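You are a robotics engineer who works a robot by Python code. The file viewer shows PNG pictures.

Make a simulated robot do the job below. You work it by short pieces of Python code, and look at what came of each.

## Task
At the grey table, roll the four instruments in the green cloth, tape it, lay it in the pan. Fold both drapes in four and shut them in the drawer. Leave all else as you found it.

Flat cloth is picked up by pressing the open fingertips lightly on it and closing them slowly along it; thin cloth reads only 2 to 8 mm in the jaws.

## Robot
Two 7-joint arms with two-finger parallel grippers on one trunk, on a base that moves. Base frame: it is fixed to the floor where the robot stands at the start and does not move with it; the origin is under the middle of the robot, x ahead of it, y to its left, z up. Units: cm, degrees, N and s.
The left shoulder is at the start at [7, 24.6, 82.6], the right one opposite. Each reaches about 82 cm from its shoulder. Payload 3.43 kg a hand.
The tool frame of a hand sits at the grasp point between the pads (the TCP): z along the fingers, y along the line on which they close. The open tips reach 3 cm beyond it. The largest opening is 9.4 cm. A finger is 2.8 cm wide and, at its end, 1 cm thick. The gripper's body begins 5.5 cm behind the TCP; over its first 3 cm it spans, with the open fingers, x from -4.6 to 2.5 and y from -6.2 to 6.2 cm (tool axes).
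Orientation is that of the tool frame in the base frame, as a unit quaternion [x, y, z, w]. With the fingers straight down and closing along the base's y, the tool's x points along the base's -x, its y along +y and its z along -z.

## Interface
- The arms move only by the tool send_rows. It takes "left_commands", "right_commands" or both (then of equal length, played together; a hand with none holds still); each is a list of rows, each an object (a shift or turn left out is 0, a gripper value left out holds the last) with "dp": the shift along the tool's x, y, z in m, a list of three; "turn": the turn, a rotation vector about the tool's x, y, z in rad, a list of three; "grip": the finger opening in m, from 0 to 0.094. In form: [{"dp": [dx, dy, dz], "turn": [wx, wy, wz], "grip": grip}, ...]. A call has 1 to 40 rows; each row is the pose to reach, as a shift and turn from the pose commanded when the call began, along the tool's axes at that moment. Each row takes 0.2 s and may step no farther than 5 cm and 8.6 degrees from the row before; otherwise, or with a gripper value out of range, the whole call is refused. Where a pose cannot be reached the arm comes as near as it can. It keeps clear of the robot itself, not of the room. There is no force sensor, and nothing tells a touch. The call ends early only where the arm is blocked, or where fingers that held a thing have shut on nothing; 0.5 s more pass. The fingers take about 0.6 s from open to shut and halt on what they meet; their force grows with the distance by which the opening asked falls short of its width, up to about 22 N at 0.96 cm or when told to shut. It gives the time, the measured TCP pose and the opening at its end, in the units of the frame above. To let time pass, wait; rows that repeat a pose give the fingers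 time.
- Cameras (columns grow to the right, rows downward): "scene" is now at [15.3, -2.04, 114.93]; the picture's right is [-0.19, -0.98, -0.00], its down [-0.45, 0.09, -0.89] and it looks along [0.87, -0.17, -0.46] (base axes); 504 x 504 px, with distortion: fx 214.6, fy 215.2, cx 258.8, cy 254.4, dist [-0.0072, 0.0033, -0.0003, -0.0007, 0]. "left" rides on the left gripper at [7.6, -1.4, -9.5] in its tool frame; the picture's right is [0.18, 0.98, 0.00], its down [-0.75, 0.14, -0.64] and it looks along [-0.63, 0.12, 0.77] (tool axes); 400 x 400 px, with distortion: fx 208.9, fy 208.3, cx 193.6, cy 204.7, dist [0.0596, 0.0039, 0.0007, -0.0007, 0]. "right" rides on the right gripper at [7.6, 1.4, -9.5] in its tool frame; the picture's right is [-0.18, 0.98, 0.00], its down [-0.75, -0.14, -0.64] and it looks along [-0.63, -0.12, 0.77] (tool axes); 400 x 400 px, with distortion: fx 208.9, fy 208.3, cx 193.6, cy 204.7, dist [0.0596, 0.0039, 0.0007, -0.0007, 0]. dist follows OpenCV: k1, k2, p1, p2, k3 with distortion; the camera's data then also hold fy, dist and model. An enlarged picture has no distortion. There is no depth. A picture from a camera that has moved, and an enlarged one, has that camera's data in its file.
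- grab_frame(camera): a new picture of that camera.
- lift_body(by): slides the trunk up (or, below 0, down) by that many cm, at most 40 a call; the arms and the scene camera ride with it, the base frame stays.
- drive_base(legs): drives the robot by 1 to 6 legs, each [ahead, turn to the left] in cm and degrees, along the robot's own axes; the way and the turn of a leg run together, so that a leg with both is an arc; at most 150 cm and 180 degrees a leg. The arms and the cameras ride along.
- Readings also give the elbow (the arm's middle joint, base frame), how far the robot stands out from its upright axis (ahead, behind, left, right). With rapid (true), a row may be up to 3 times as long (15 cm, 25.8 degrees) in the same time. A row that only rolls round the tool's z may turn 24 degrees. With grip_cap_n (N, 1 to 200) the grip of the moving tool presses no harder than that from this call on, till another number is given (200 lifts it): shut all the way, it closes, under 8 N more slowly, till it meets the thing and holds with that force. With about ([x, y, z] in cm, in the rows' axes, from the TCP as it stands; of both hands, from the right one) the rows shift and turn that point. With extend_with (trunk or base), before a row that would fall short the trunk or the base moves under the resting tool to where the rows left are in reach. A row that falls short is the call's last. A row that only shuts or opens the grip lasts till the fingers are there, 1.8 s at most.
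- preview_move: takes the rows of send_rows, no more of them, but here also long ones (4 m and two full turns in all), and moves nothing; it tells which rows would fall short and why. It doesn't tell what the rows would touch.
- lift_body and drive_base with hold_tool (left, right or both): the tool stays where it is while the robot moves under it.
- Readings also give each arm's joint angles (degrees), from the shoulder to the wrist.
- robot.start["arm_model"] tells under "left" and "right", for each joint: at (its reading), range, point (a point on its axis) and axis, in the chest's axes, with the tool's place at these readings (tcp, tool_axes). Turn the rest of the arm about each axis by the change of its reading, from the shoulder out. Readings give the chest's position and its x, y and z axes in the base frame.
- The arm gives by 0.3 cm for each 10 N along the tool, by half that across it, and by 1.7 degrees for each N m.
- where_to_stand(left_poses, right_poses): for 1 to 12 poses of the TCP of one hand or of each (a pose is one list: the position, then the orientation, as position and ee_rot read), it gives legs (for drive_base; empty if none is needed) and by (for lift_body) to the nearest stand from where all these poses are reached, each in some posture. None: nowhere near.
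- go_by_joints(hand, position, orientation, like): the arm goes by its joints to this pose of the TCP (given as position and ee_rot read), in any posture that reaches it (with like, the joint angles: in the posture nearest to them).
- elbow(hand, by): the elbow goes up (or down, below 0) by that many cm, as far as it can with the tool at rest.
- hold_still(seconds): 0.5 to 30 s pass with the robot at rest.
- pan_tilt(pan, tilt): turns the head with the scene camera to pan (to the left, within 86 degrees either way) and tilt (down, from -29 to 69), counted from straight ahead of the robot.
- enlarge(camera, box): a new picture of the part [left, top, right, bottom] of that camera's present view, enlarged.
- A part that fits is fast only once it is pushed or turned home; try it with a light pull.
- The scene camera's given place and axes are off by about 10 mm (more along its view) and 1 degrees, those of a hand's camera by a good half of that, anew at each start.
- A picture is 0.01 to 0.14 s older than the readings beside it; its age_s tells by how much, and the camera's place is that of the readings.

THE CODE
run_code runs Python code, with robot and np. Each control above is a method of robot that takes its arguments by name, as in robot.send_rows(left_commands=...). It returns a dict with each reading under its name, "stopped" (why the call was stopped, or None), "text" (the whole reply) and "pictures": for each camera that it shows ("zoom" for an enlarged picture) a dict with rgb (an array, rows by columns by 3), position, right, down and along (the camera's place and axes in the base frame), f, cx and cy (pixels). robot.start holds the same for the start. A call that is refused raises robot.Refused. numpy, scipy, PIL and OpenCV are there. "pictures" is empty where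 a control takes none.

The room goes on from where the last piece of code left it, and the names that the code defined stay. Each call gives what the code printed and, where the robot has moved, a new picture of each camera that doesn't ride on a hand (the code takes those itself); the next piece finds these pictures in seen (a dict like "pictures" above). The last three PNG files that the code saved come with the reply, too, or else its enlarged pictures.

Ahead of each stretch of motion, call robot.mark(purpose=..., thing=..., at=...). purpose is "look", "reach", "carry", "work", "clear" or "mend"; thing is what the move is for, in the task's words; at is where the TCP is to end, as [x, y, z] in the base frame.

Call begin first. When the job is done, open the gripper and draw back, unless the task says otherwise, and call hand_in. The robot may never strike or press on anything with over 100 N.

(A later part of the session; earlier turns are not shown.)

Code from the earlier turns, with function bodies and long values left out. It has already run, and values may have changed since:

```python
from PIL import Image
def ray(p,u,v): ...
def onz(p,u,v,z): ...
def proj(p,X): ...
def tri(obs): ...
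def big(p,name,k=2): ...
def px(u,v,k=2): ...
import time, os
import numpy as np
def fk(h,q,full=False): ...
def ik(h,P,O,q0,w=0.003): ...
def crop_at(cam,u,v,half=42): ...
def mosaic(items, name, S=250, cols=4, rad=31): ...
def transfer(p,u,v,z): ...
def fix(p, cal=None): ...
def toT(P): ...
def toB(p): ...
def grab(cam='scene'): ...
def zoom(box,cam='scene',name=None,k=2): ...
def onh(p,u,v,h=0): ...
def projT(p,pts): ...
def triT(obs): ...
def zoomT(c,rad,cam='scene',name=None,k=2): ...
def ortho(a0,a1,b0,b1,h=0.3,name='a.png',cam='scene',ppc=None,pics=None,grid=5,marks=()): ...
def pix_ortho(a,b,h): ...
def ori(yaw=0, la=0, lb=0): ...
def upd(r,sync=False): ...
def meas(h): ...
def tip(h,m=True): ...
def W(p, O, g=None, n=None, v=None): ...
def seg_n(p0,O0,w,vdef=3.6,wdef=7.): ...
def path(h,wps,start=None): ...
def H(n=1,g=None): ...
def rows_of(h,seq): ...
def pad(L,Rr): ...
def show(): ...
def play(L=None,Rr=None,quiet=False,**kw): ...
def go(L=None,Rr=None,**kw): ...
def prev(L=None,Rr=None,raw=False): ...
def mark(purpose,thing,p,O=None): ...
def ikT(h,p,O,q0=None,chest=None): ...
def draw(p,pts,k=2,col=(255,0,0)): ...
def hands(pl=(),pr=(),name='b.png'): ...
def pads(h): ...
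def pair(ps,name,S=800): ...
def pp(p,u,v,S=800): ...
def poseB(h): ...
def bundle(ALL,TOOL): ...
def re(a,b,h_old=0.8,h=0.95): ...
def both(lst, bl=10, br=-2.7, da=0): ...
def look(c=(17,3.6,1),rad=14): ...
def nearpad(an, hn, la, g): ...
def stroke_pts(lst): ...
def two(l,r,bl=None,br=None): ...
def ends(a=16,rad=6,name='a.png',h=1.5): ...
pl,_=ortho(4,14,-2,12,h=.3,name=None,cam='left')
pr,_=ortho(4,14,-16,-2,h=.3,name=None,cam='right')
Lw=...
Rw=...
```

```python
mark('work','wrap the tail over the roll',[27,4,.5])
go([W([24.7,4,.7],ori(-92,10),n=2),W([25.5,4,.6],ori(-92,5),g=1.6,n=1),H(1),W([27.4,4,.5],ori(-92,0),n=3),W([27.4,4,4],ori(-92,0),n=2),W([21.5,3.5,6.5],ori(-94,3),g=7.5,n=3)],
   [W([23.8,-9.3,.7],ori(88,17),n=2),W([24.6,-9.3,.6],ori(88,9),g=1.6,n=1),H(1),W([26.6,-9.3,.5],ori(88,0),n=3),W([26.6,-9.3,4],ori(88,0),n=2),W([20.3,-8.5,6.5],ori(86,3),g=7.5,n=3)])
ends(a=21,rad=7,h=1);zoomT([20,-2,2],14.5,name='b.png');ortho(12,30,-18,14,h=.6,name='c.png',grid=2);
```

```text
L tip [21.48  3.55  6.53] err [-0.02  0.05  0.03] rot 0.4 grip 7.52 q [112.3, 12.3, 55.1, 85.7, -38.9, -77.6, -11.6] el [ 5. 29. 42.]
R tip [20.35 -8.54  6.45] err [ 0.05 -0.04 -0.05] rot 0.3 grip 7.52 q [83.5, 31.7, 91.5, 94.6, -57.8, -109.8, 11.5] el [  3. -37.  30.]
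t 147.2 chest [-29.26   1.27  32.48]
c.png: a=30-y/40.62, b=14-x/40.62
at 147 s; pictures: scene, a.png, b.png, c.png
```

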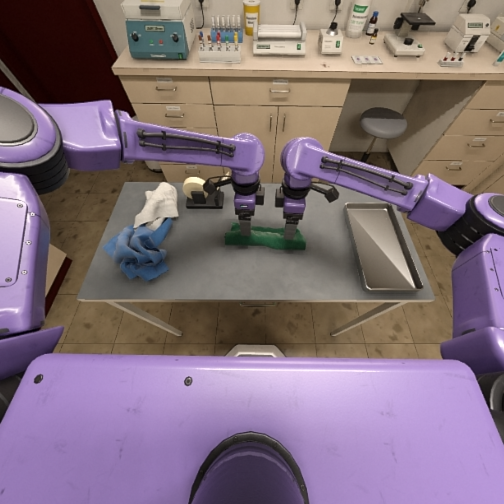

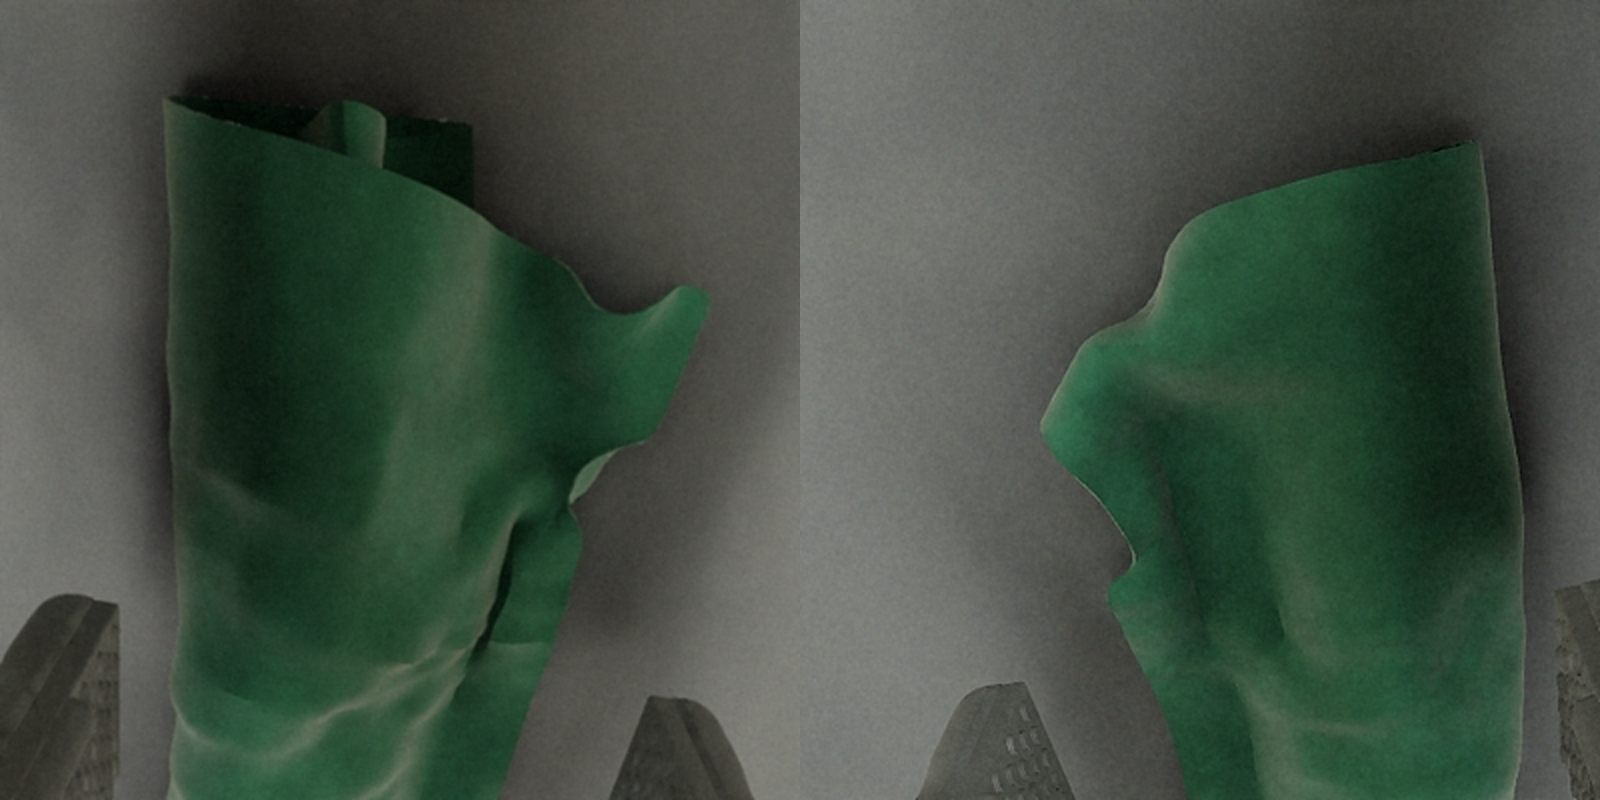

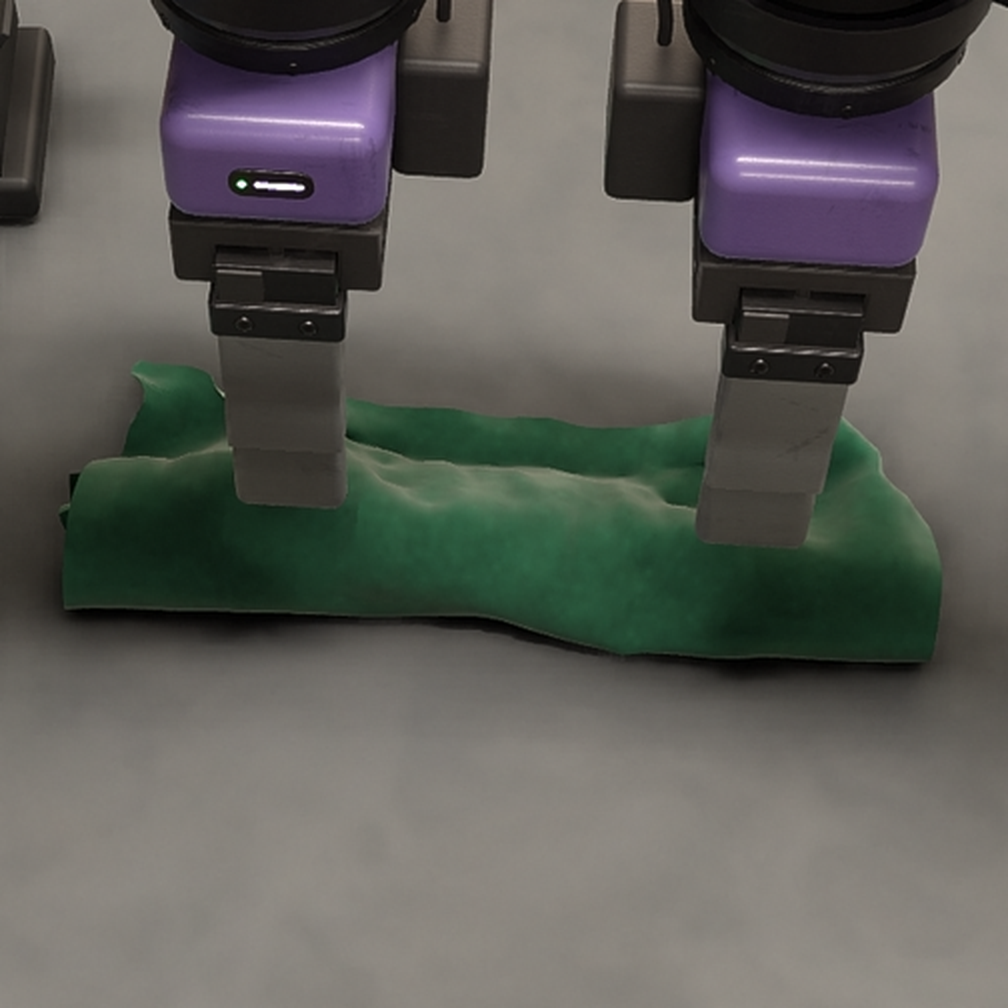

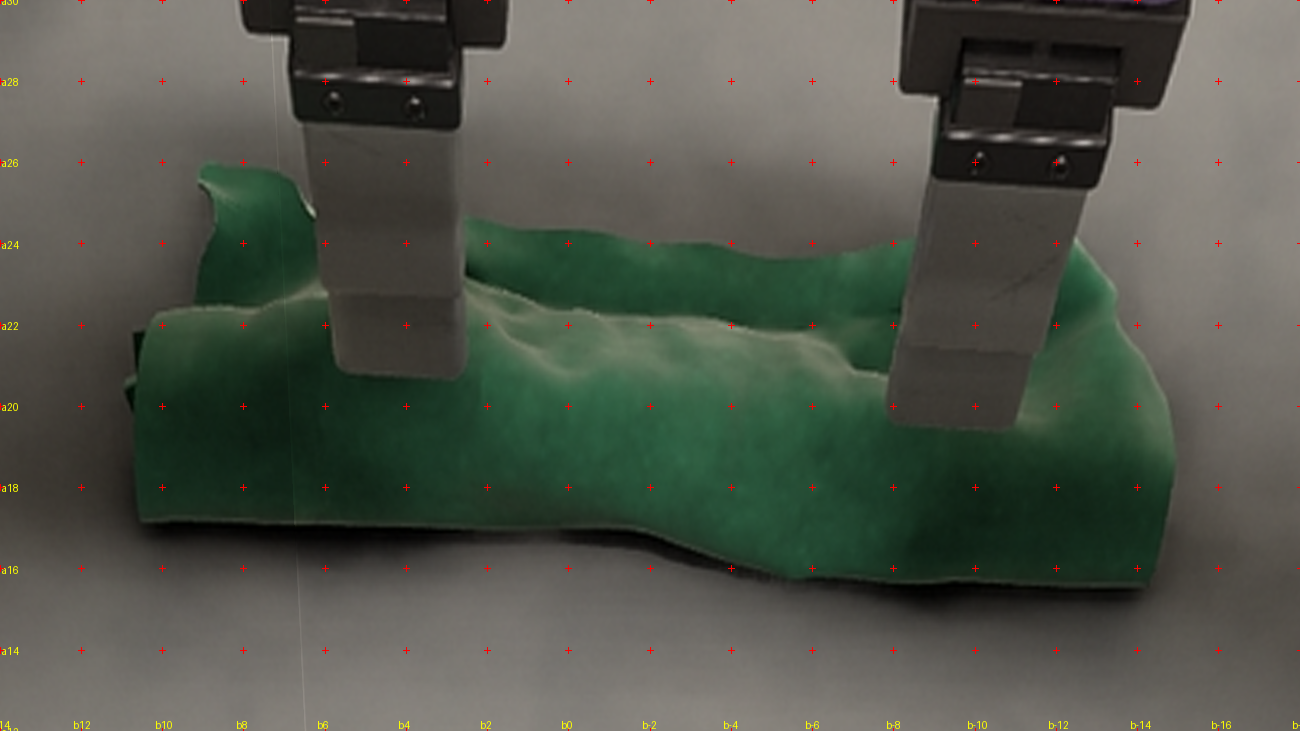

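```python
def two(l,r,bl,br,yl=0,lb=9):
    return [W([a,bl,h],ori(-90+yl,la,lb),g=g,n=n) for a,h,la,g,n in l],[W([a,br,h],ori(90+yl,la,-lb),g=g,n=n) for a,h,la,g,n in r]
mark('work','roll the green cloth',[19.6,2.5,.7])
go(*two([(19.8,4.5,5,6.8,2),(19.8,.9,5,None,3),(19.6,.7,8,0,8),(19.6,.7,8,None,3)],[(18.6,4.5,5,6.8,2),(18.6,.9,5,None,3),(18.8,.7,8,0,8),(18.8,.7,8,None,3)],2.5,-6.3,-5),grip_cap_n=9)
ends(a=20,rad=8,h=1);zoomT([20,-2,2],14.5,name='b.png');
```

```text
L tip [19.54  2.5   0.82] err [-0.06 -0.    0.12] rot 0.2 grip 2.64 q [103.4, 16.3, 56.0, 86.0, -41.1, -68.1, -20.2] el [ 6. 31. 37.]
R tip [18.85 -6.29  0.79] err [0.05 0.01 0.09] rot 0.4 grip 2.53 q [73.3, 32.3, 94.8, 92.3, -62.4, -99.5, 4.3] el [  2. -37.  25.]
t 150.8 chest [-29.35   1.27  32.38]
at 152 s; pictures: scene, a.png, b.png
```

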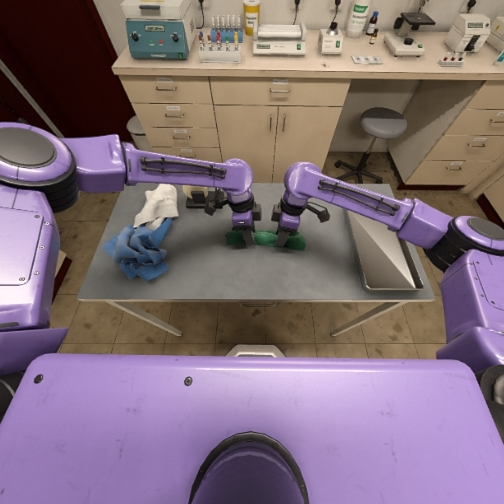

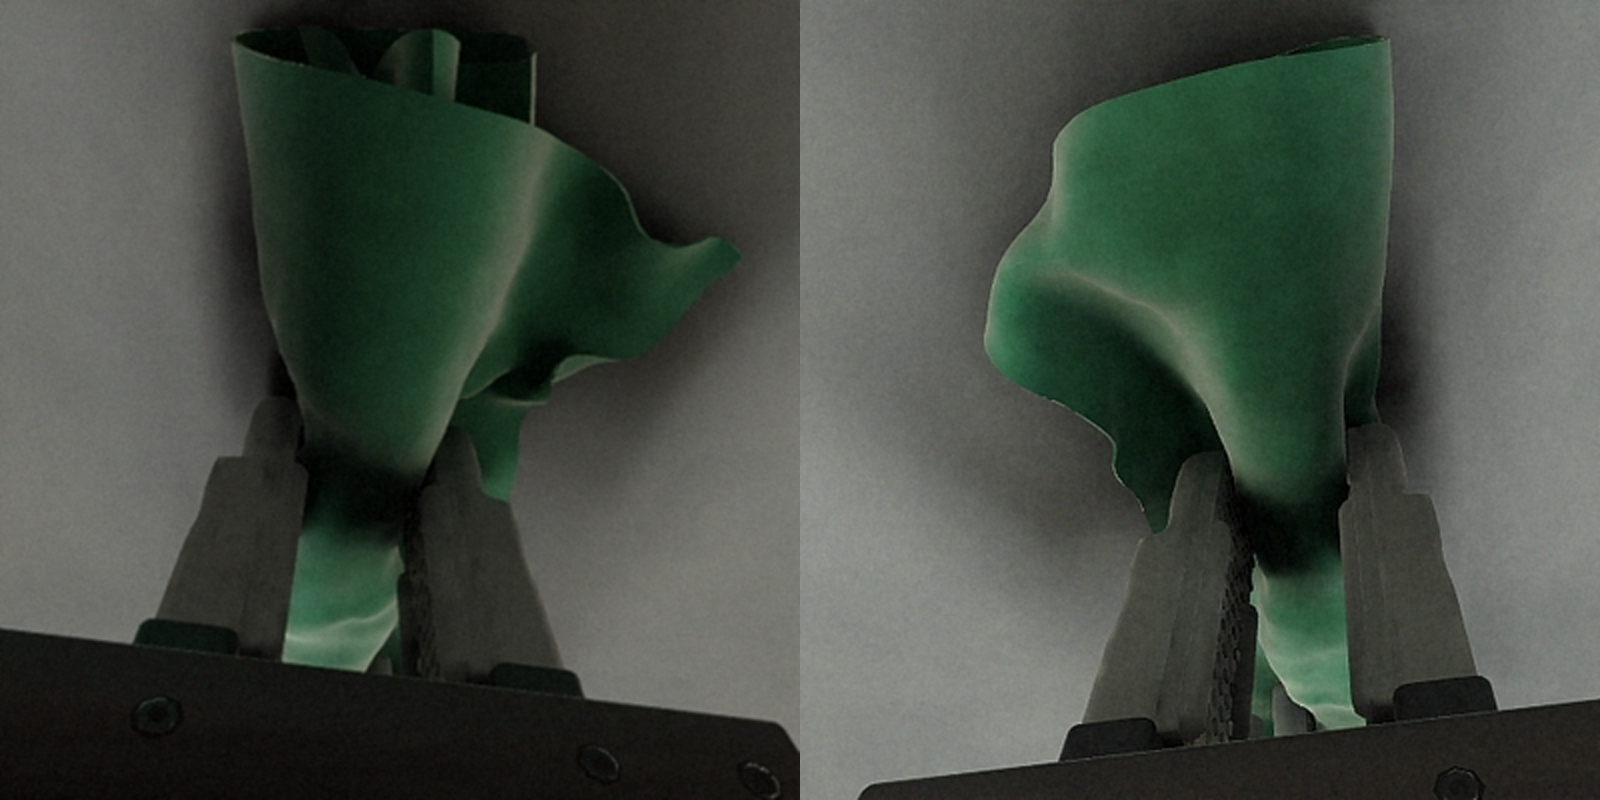

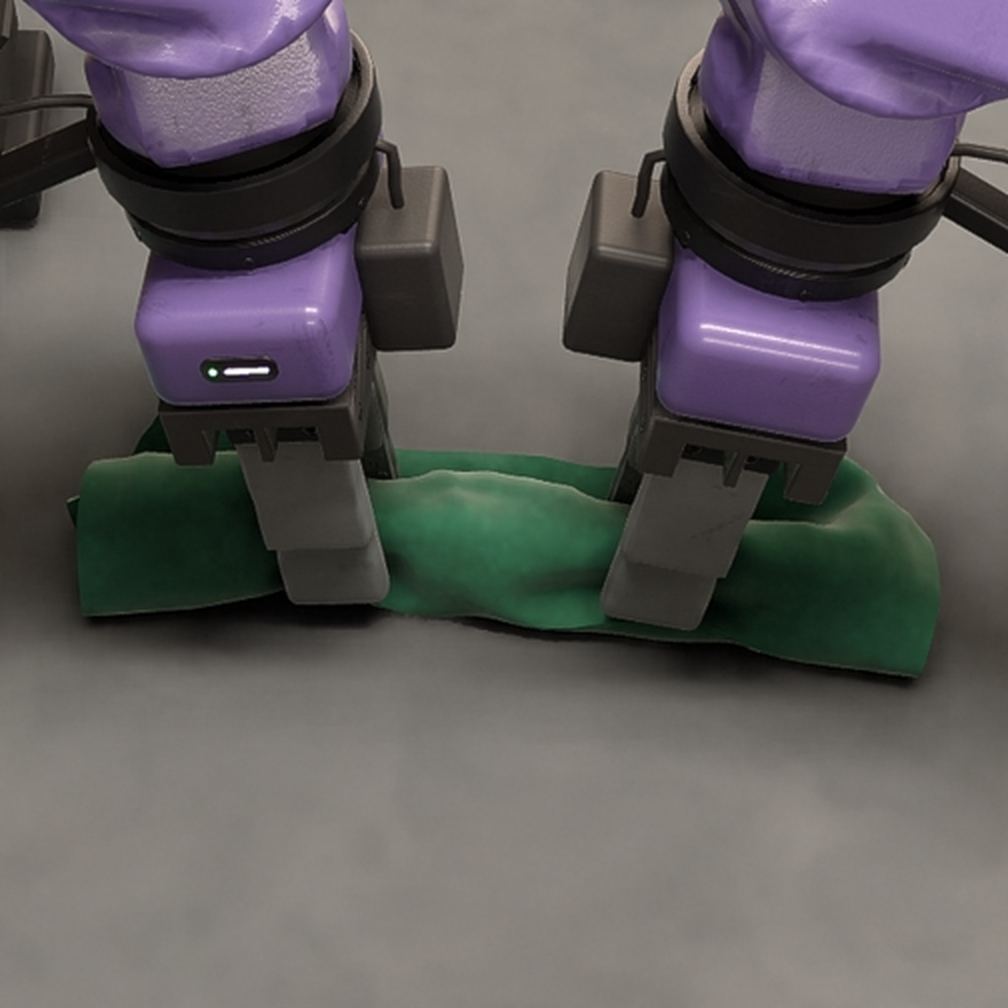

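```python
def about(ca,ch,la,d,g,n,off=0):
    # tips d beyond the roll's centre (ca,ch); off shifts the hand toward its far finger
    t=np.radians(la);return (ca-d*np.sin(t)+off*np.cos(t),ch-d*np.cos(t)-off*np.sin(t),la,g,n)
mark('work','roll the green cloth',[21,2.5,2.5])
s1=[about(19.8,2.1,-10,.8,None,3),about(20.2,2.7,-30,.8,None,3),about(20.5,3.1,-50,.8,None,3)]
go(*two(s1,s1,2.5,-6.3,0),grip_cap_n=11)
ends(a=20.5,rad=8,h=2.5,name='b.png')
s2=[about(20.5,3.1,-50,.8,4.6,2,off=.7),about(20.5,3.1,-10,.9,4.8,6,off=.2),about(20.5,3.1,33,1.0,4.6,7,off=-.2)]
go(None,two([],s2,2.5,-6.3,0)[1])
ends(a=20.5,rad=8,h=2.5);zoomT([20,-2,2],14.5,name='c.png');
```

```text
STOPPED stopped in row 9 (left hand): the held thing left the tool; the commanded pose is now the measured one
L tip [21.04  2.55  2.48] err [0. 0. 0.] rot 0.0 grip 0.24 q [115.2, 9.0, 41.0, 119.4, -129.1, -66.0, 65.4] el [ 5. 28. 43.]
R tip [21.05 -6.3   2.43] err [0. 0. 0.] rot 0.0 grip 0.18 q [62.6, 44.5, 88.7, 124.3, -140.2, -83.6, 21.4] el [ -3. -42.  22.]
t 155.2 chest [-29.28   1.26  32.47]
Traceback (most recent call last):
  File "code54", line 7, in <module>
    go(*two(s1,s1,2.5,-6.3,0),grip_cap_n=11)
    ~~^^^^^^^^^^^^^^^^^^^^^^^^^^^^^^^^^^^^^^
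RuntimeError: stopped
at 155 s; pictures: scene
```

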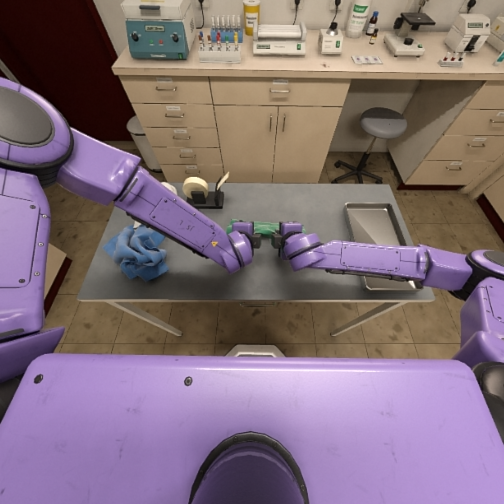

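```python
ends(a=21.5,rad=8,h=1.5);zoomT([21,-2,2],14.5,name='c.png');
```

```text
at 155 s; pictures: a.png, c.png
```

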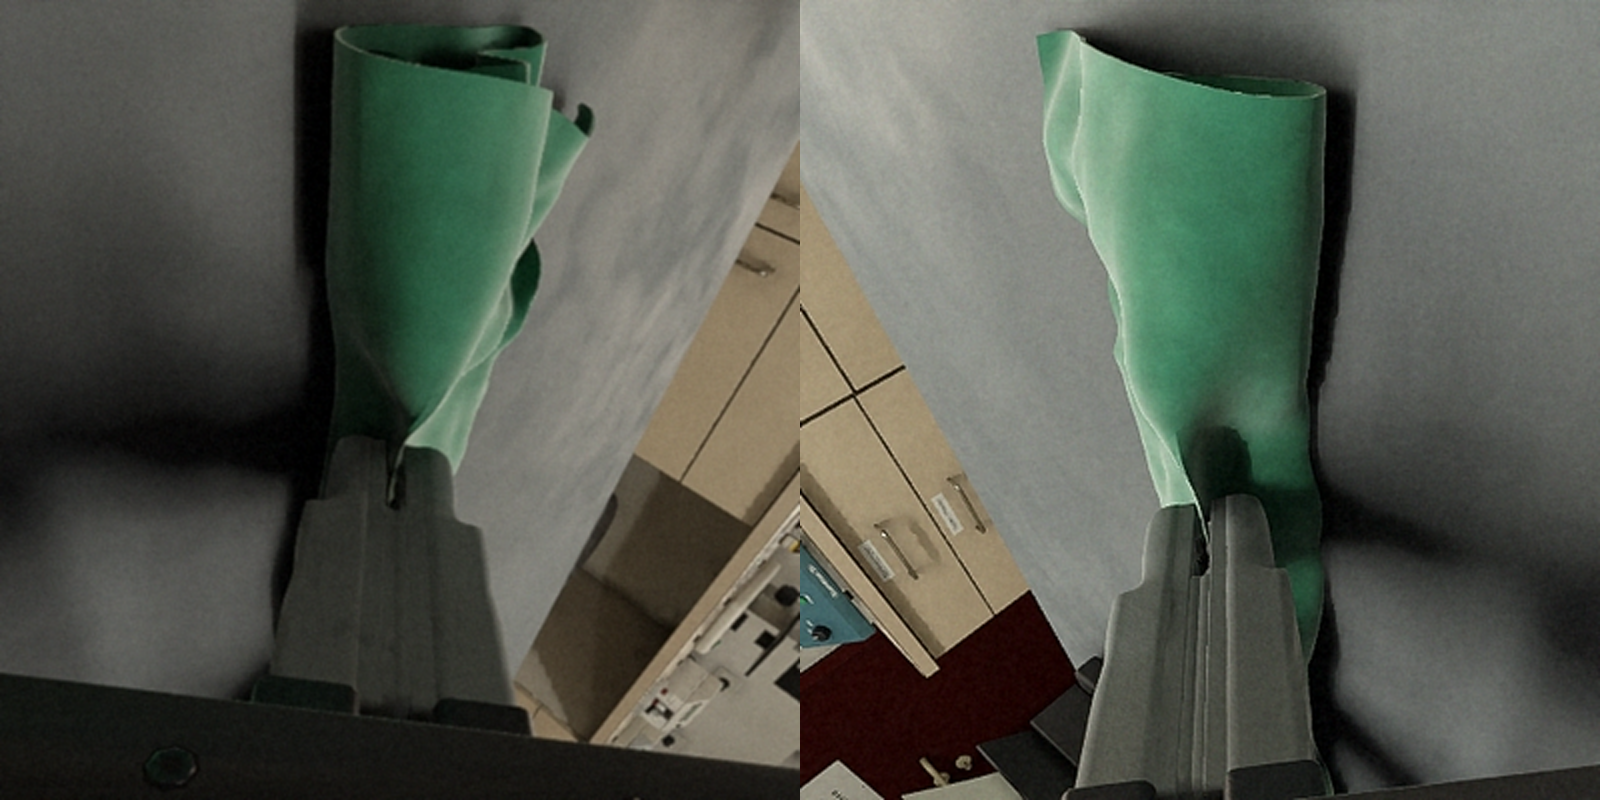

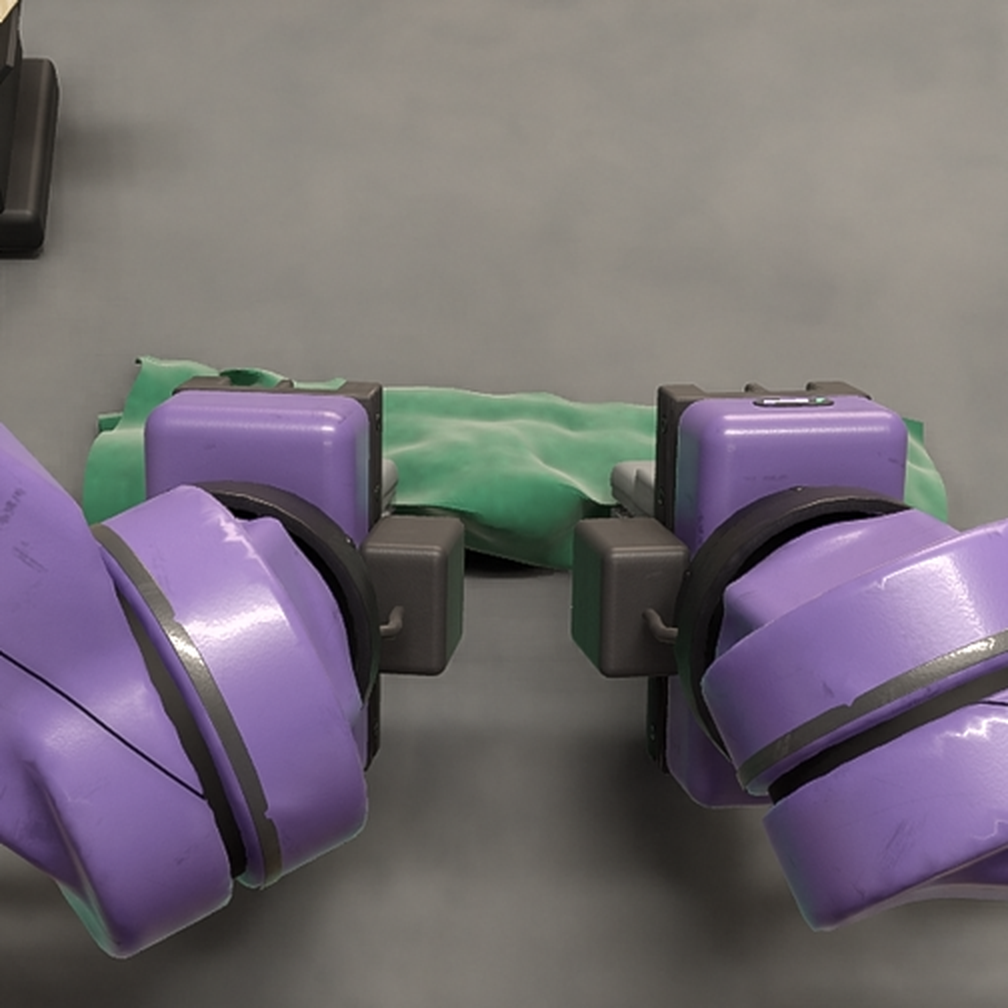

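```python
mark('mend','regrip the roll',[21,2.5,5])
s=[(21.3,2.4,-50,1.8,1),(19.6,3.8,-42,2.6,2),(20,5.2,-15,5,4),(21,5.2,3,7,3)]
go(*two(s,s,2.5,-6.3,0))
ends(a=21.5,rad=8,h=1.5);zoomT([21,-2,2],14.5,name='b.png');ortho(12,30,-18,14,h=.6,name='c.png',grid=2);
```

```text
L tip [21.05  2.43  5.18] err [ 0.05 -0.07 -0.02] rot 0.1 grip 7.0 q [111.7, 15.8, 53.4, 89.1, -39.4, -65.7, -14.9] el [ 5. 31. 41.]
R tip [20.99 -6.3   5.16] err [-0.01  0.   -0.04] rot 0.3 grip 6.95 q [76.3, 32.7, 98.0, 93.5, -62.3, -102.3, 0.9] el [  2. -37.  27.]
t 158.1 chest [-29.27   1.25  32.54]
c.png: a=30-y/40.62, b=14-x/40.62
at 158 s; pictures: scene, a.png, b.png, c.png
```

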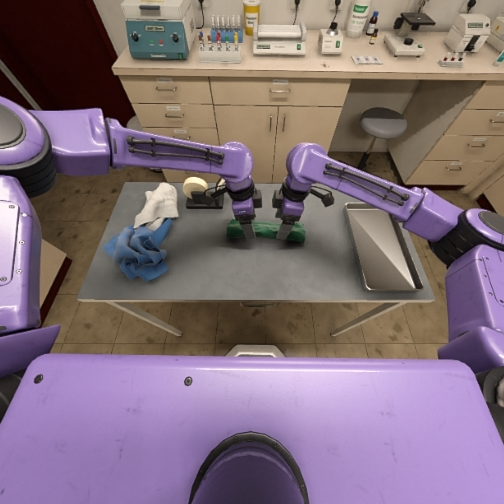

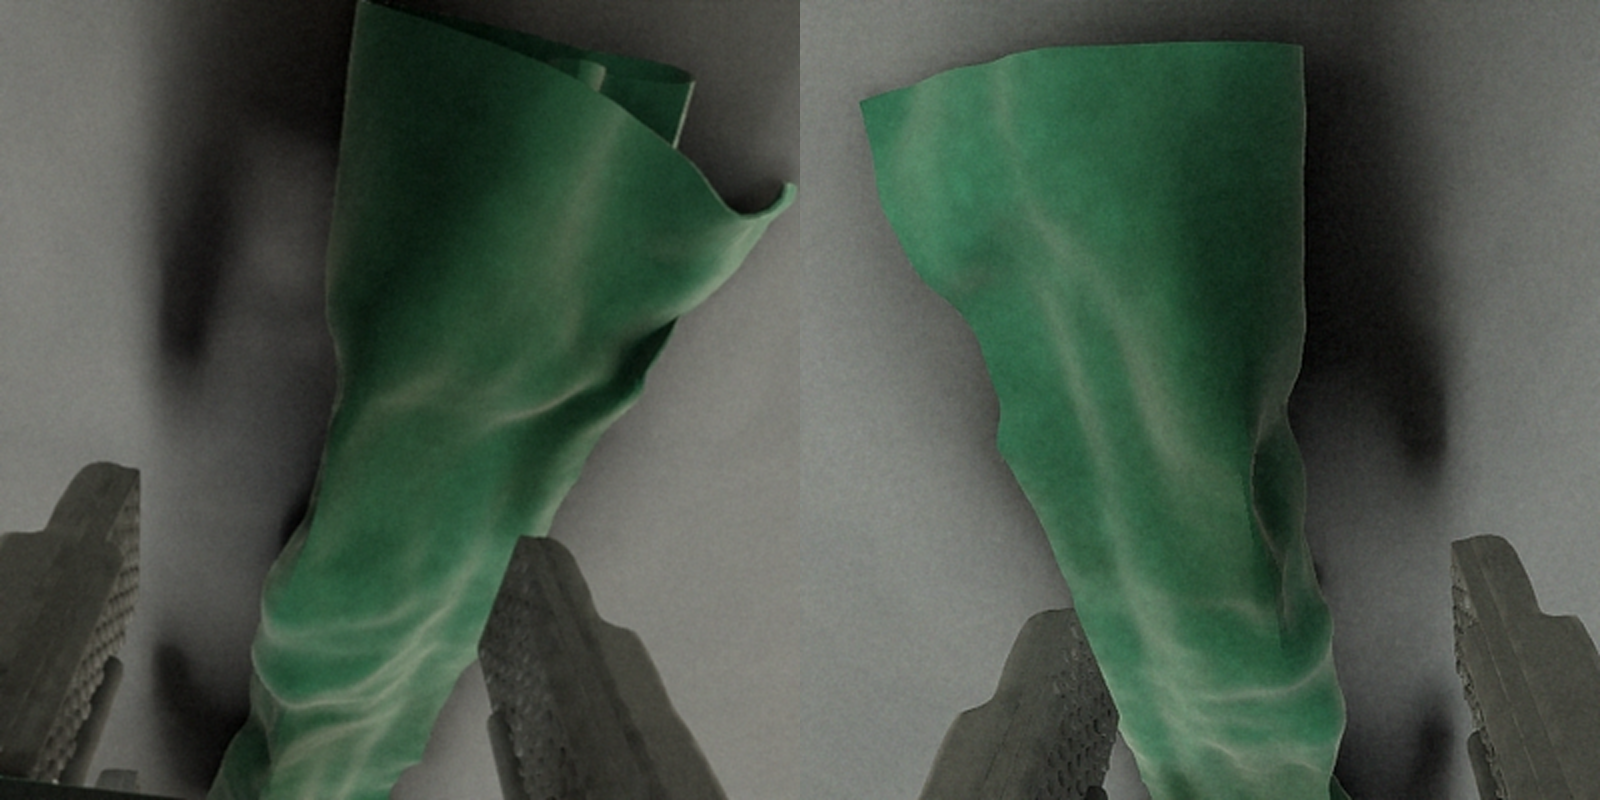

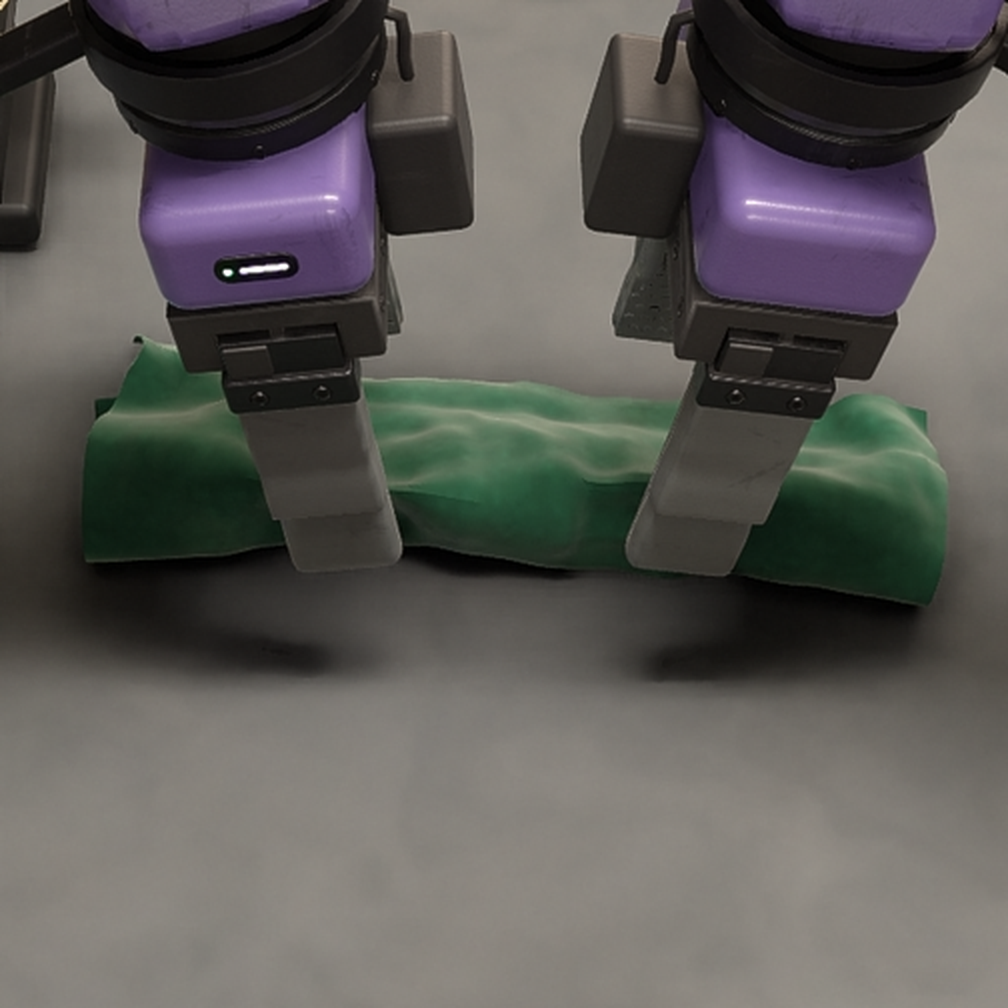

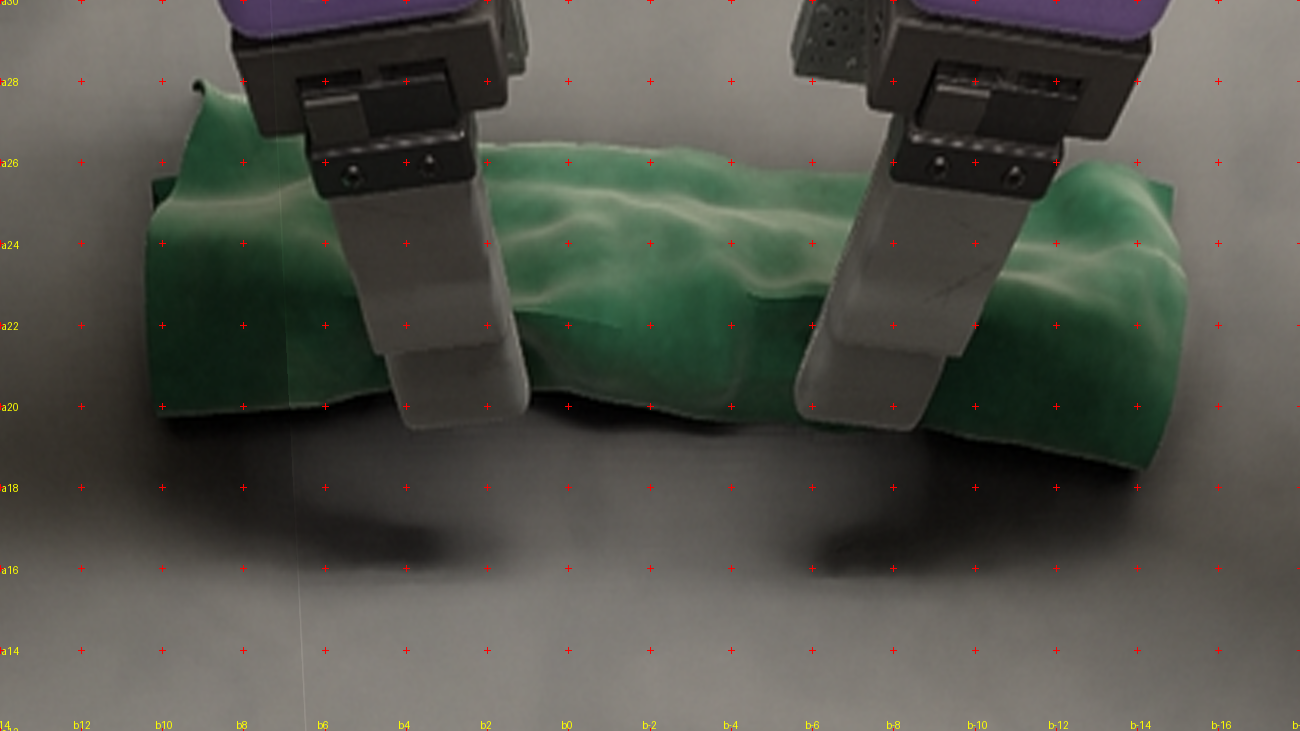

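```python
mark('work','roll the green cloth',[21.3,2.8,.3])
go(*two([(23.3,4,1,7.4,2),(23.3,.4,1,None,3),(21.4,.25,3,0,10),(21.4,.25,3,None,3)],[(22.7,4,1,7.4,2),(22.7,.4,1,None,3),(20.9,.25,3,0,10),(20.9,.25,3,None,3)],3,-6.6,-3,lb=6),grip_cap_n=14)
ends(a=21.5,rad=8,h=1);zoomT([21,-2,2],14.5,name='b.png');
```

```text
L tip [21.39  3.01  0.3 ] err [-0.01  0.01  0.05] rot 0.3 grip 2.6 q [106.3, 12.6, 51.2, 85.1, -43.5, -64.0, -18.3] el [ 6. 29. 39.]
R tip [20.95 -6.6   0.31] err [0.05 0.   0.06] rot 0.2 grip 2.38 q [73.4, 30.7, 94.4, 90.8, -68.4, -99.0, 2.3] el [  3. -36.  25.]
t 161.7 chest [-29.3    1.27  32.52]
at 162 s; pictures: scene, a.png, b.png
```

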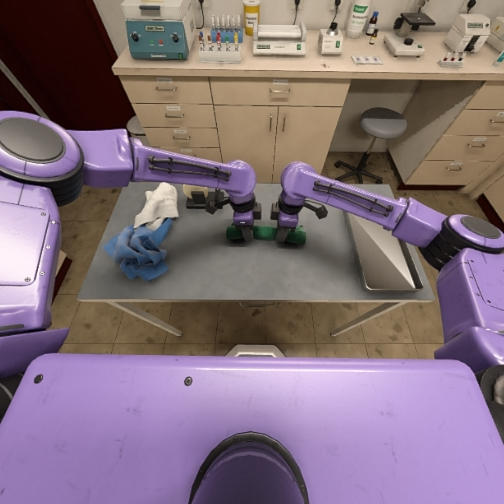

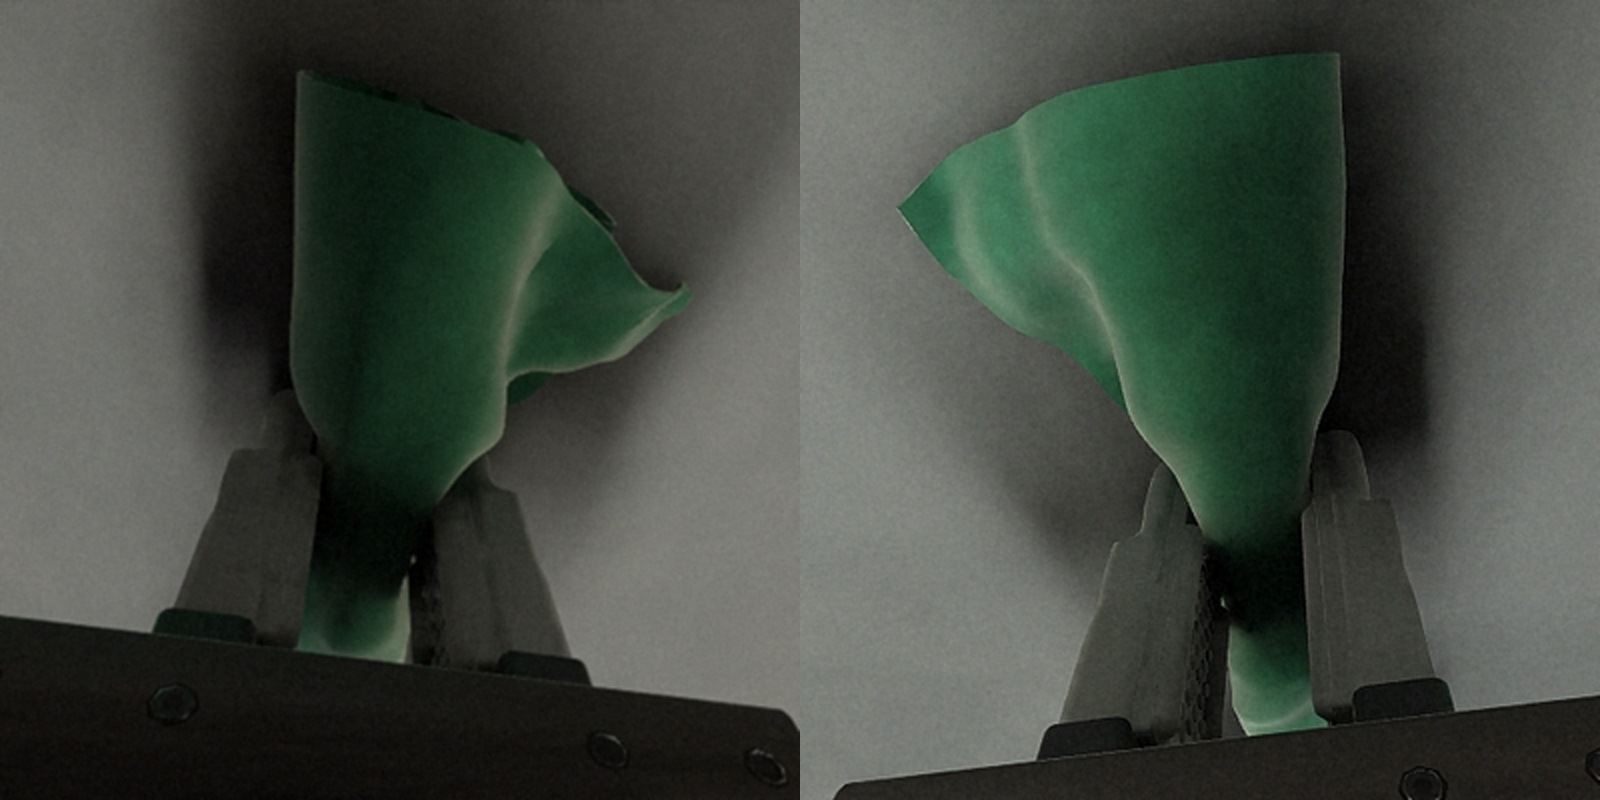

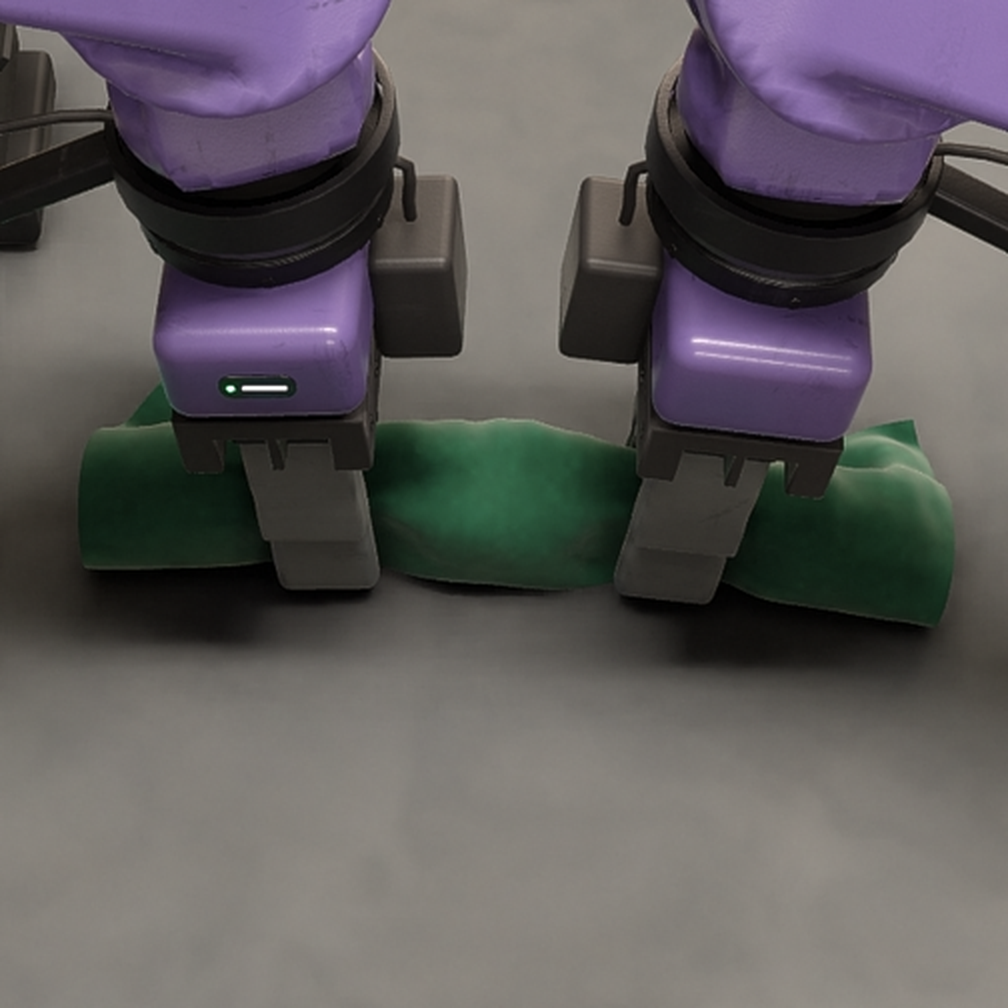

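```python
mark('work','roll the green cloth',[21.7,3,2.2])
s1=[about(21.1,1.95,-14,1.15,None,3),about(21,2.5,-31,1.15,None,3),about(21,2.85,-48,1.15,None,3)]
go(*two(s1,s1,3,-6.6,0,lb=6))
ends(a=21,rad=8,h=2.5);zoomT([21,-2,2],14.5,name='b.png');
```

```text
L tip [21.9   2.95  2.08] err [ 0.05 -0.05 -0.  ] rot 0.4 grip 2.6 q [119.6, 0.5, 36.3, 117.3, -126.9, -63.7, 72.2] el [ 4. 24. 45.]
R tip [21.88 -6.61  2.05] err [ 0.03 -0.01 -0.03] rot 0.3 grip 2.38 q [63.7, 42.5, 87.0, 122.4, -140.8, -86.7, 24.2] el [ -2. -41.  22.]
t 164.0 chest [-29.28   1.24  32.44]
at 164 s; pictures: scene, a.png, b.png
```

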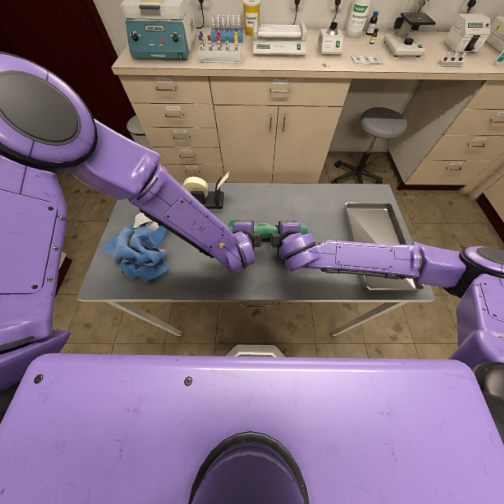

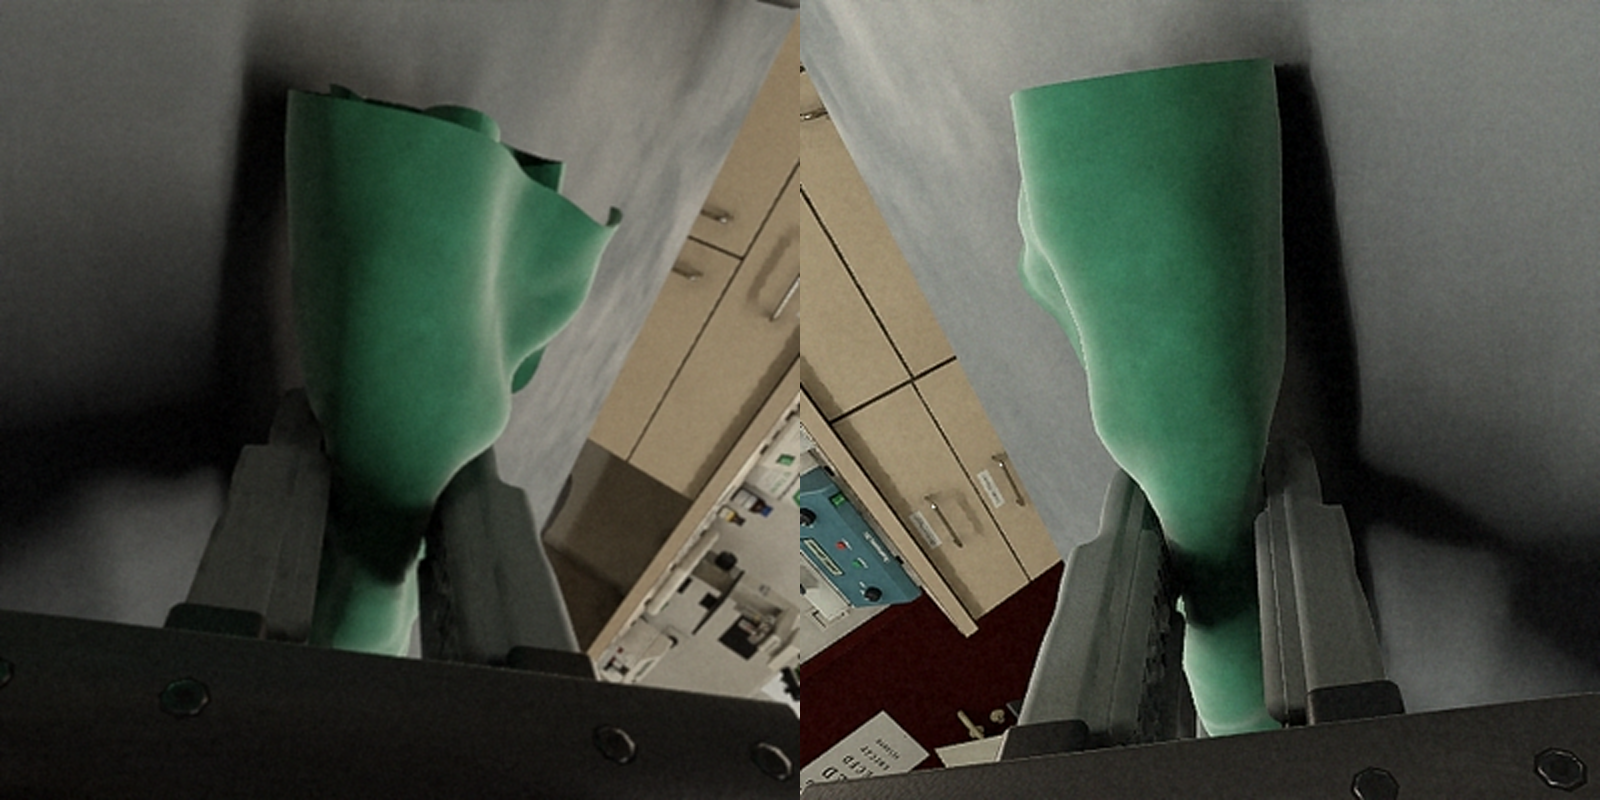

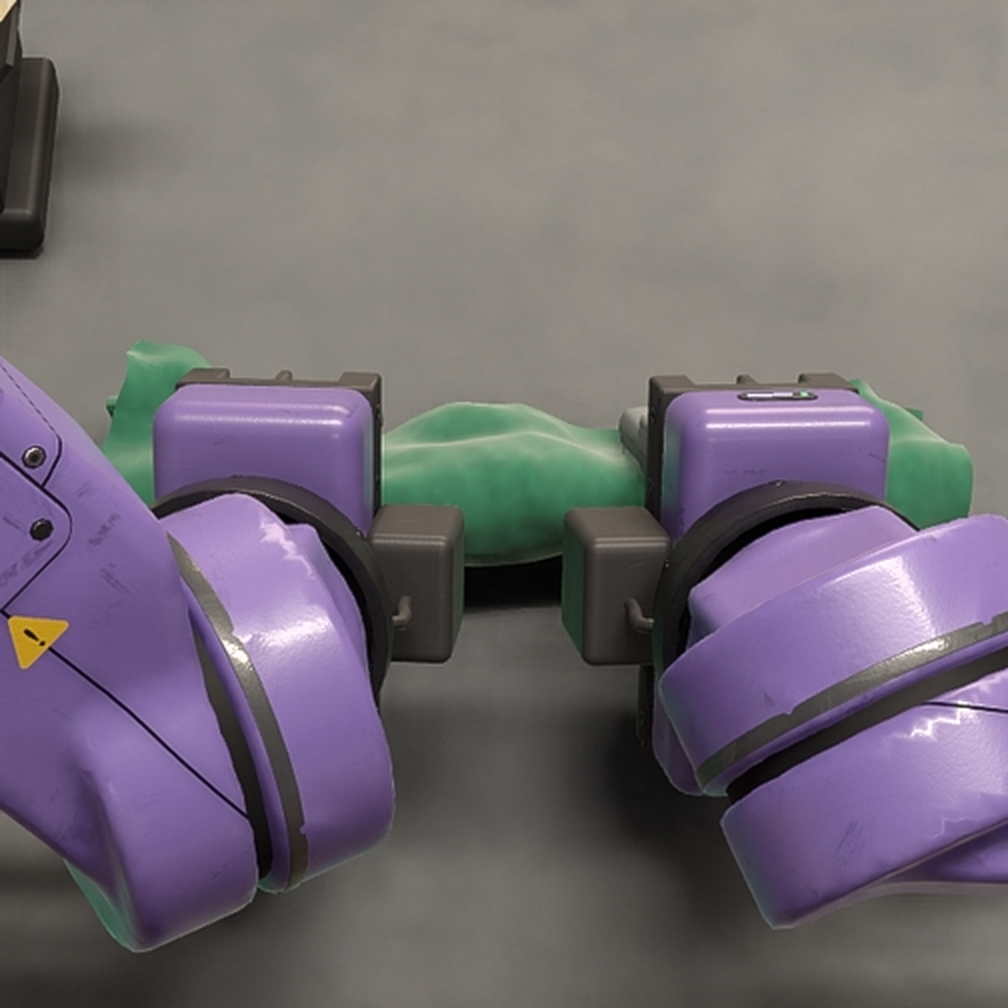

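```python
mark('work','roll the green cloth',[20.4,-6.6,2.3])
l=[about(21,3.4,-48,1.15,None,2)]
r2=[about(21,3.4,-48,1.15,None,2),about(21,3.4,-48,1.1,4.6,2,off=.6),about(20.9,3.5,-10,1.0,5.2,6,off=.2),about(20.9,3.5,30,1.3,5,6,off=-.2)]
go(*two(l,r2,3,-6.6,0,lb=6))
ends(a=21,rad=8,h=3);zoomT([21,-2,2],14.5,name='b.png');
```

```text
L tip [21.83  2.98  2.53] err [-0.03 -0.02 -0.11] rot 0.6 grip 2.31 q [120.6, 0.6, 36.5, 117.8, -126.0, -62.8, 70.8] el [ 4. 24. 45.]
R tip [20.2  -6.63  2.52] err [ 0.12 -0.03  0.05] rot 0.1 grip 4.91 q [77.4, 17.2, 91.7, 61.3, -31.1, -124.3, -0.8] el [  5. -30.  26.]
t 168.4 chest [-29.26   1.27  32.48]
at 169 s; pictures: scene, a.png, b.png
```

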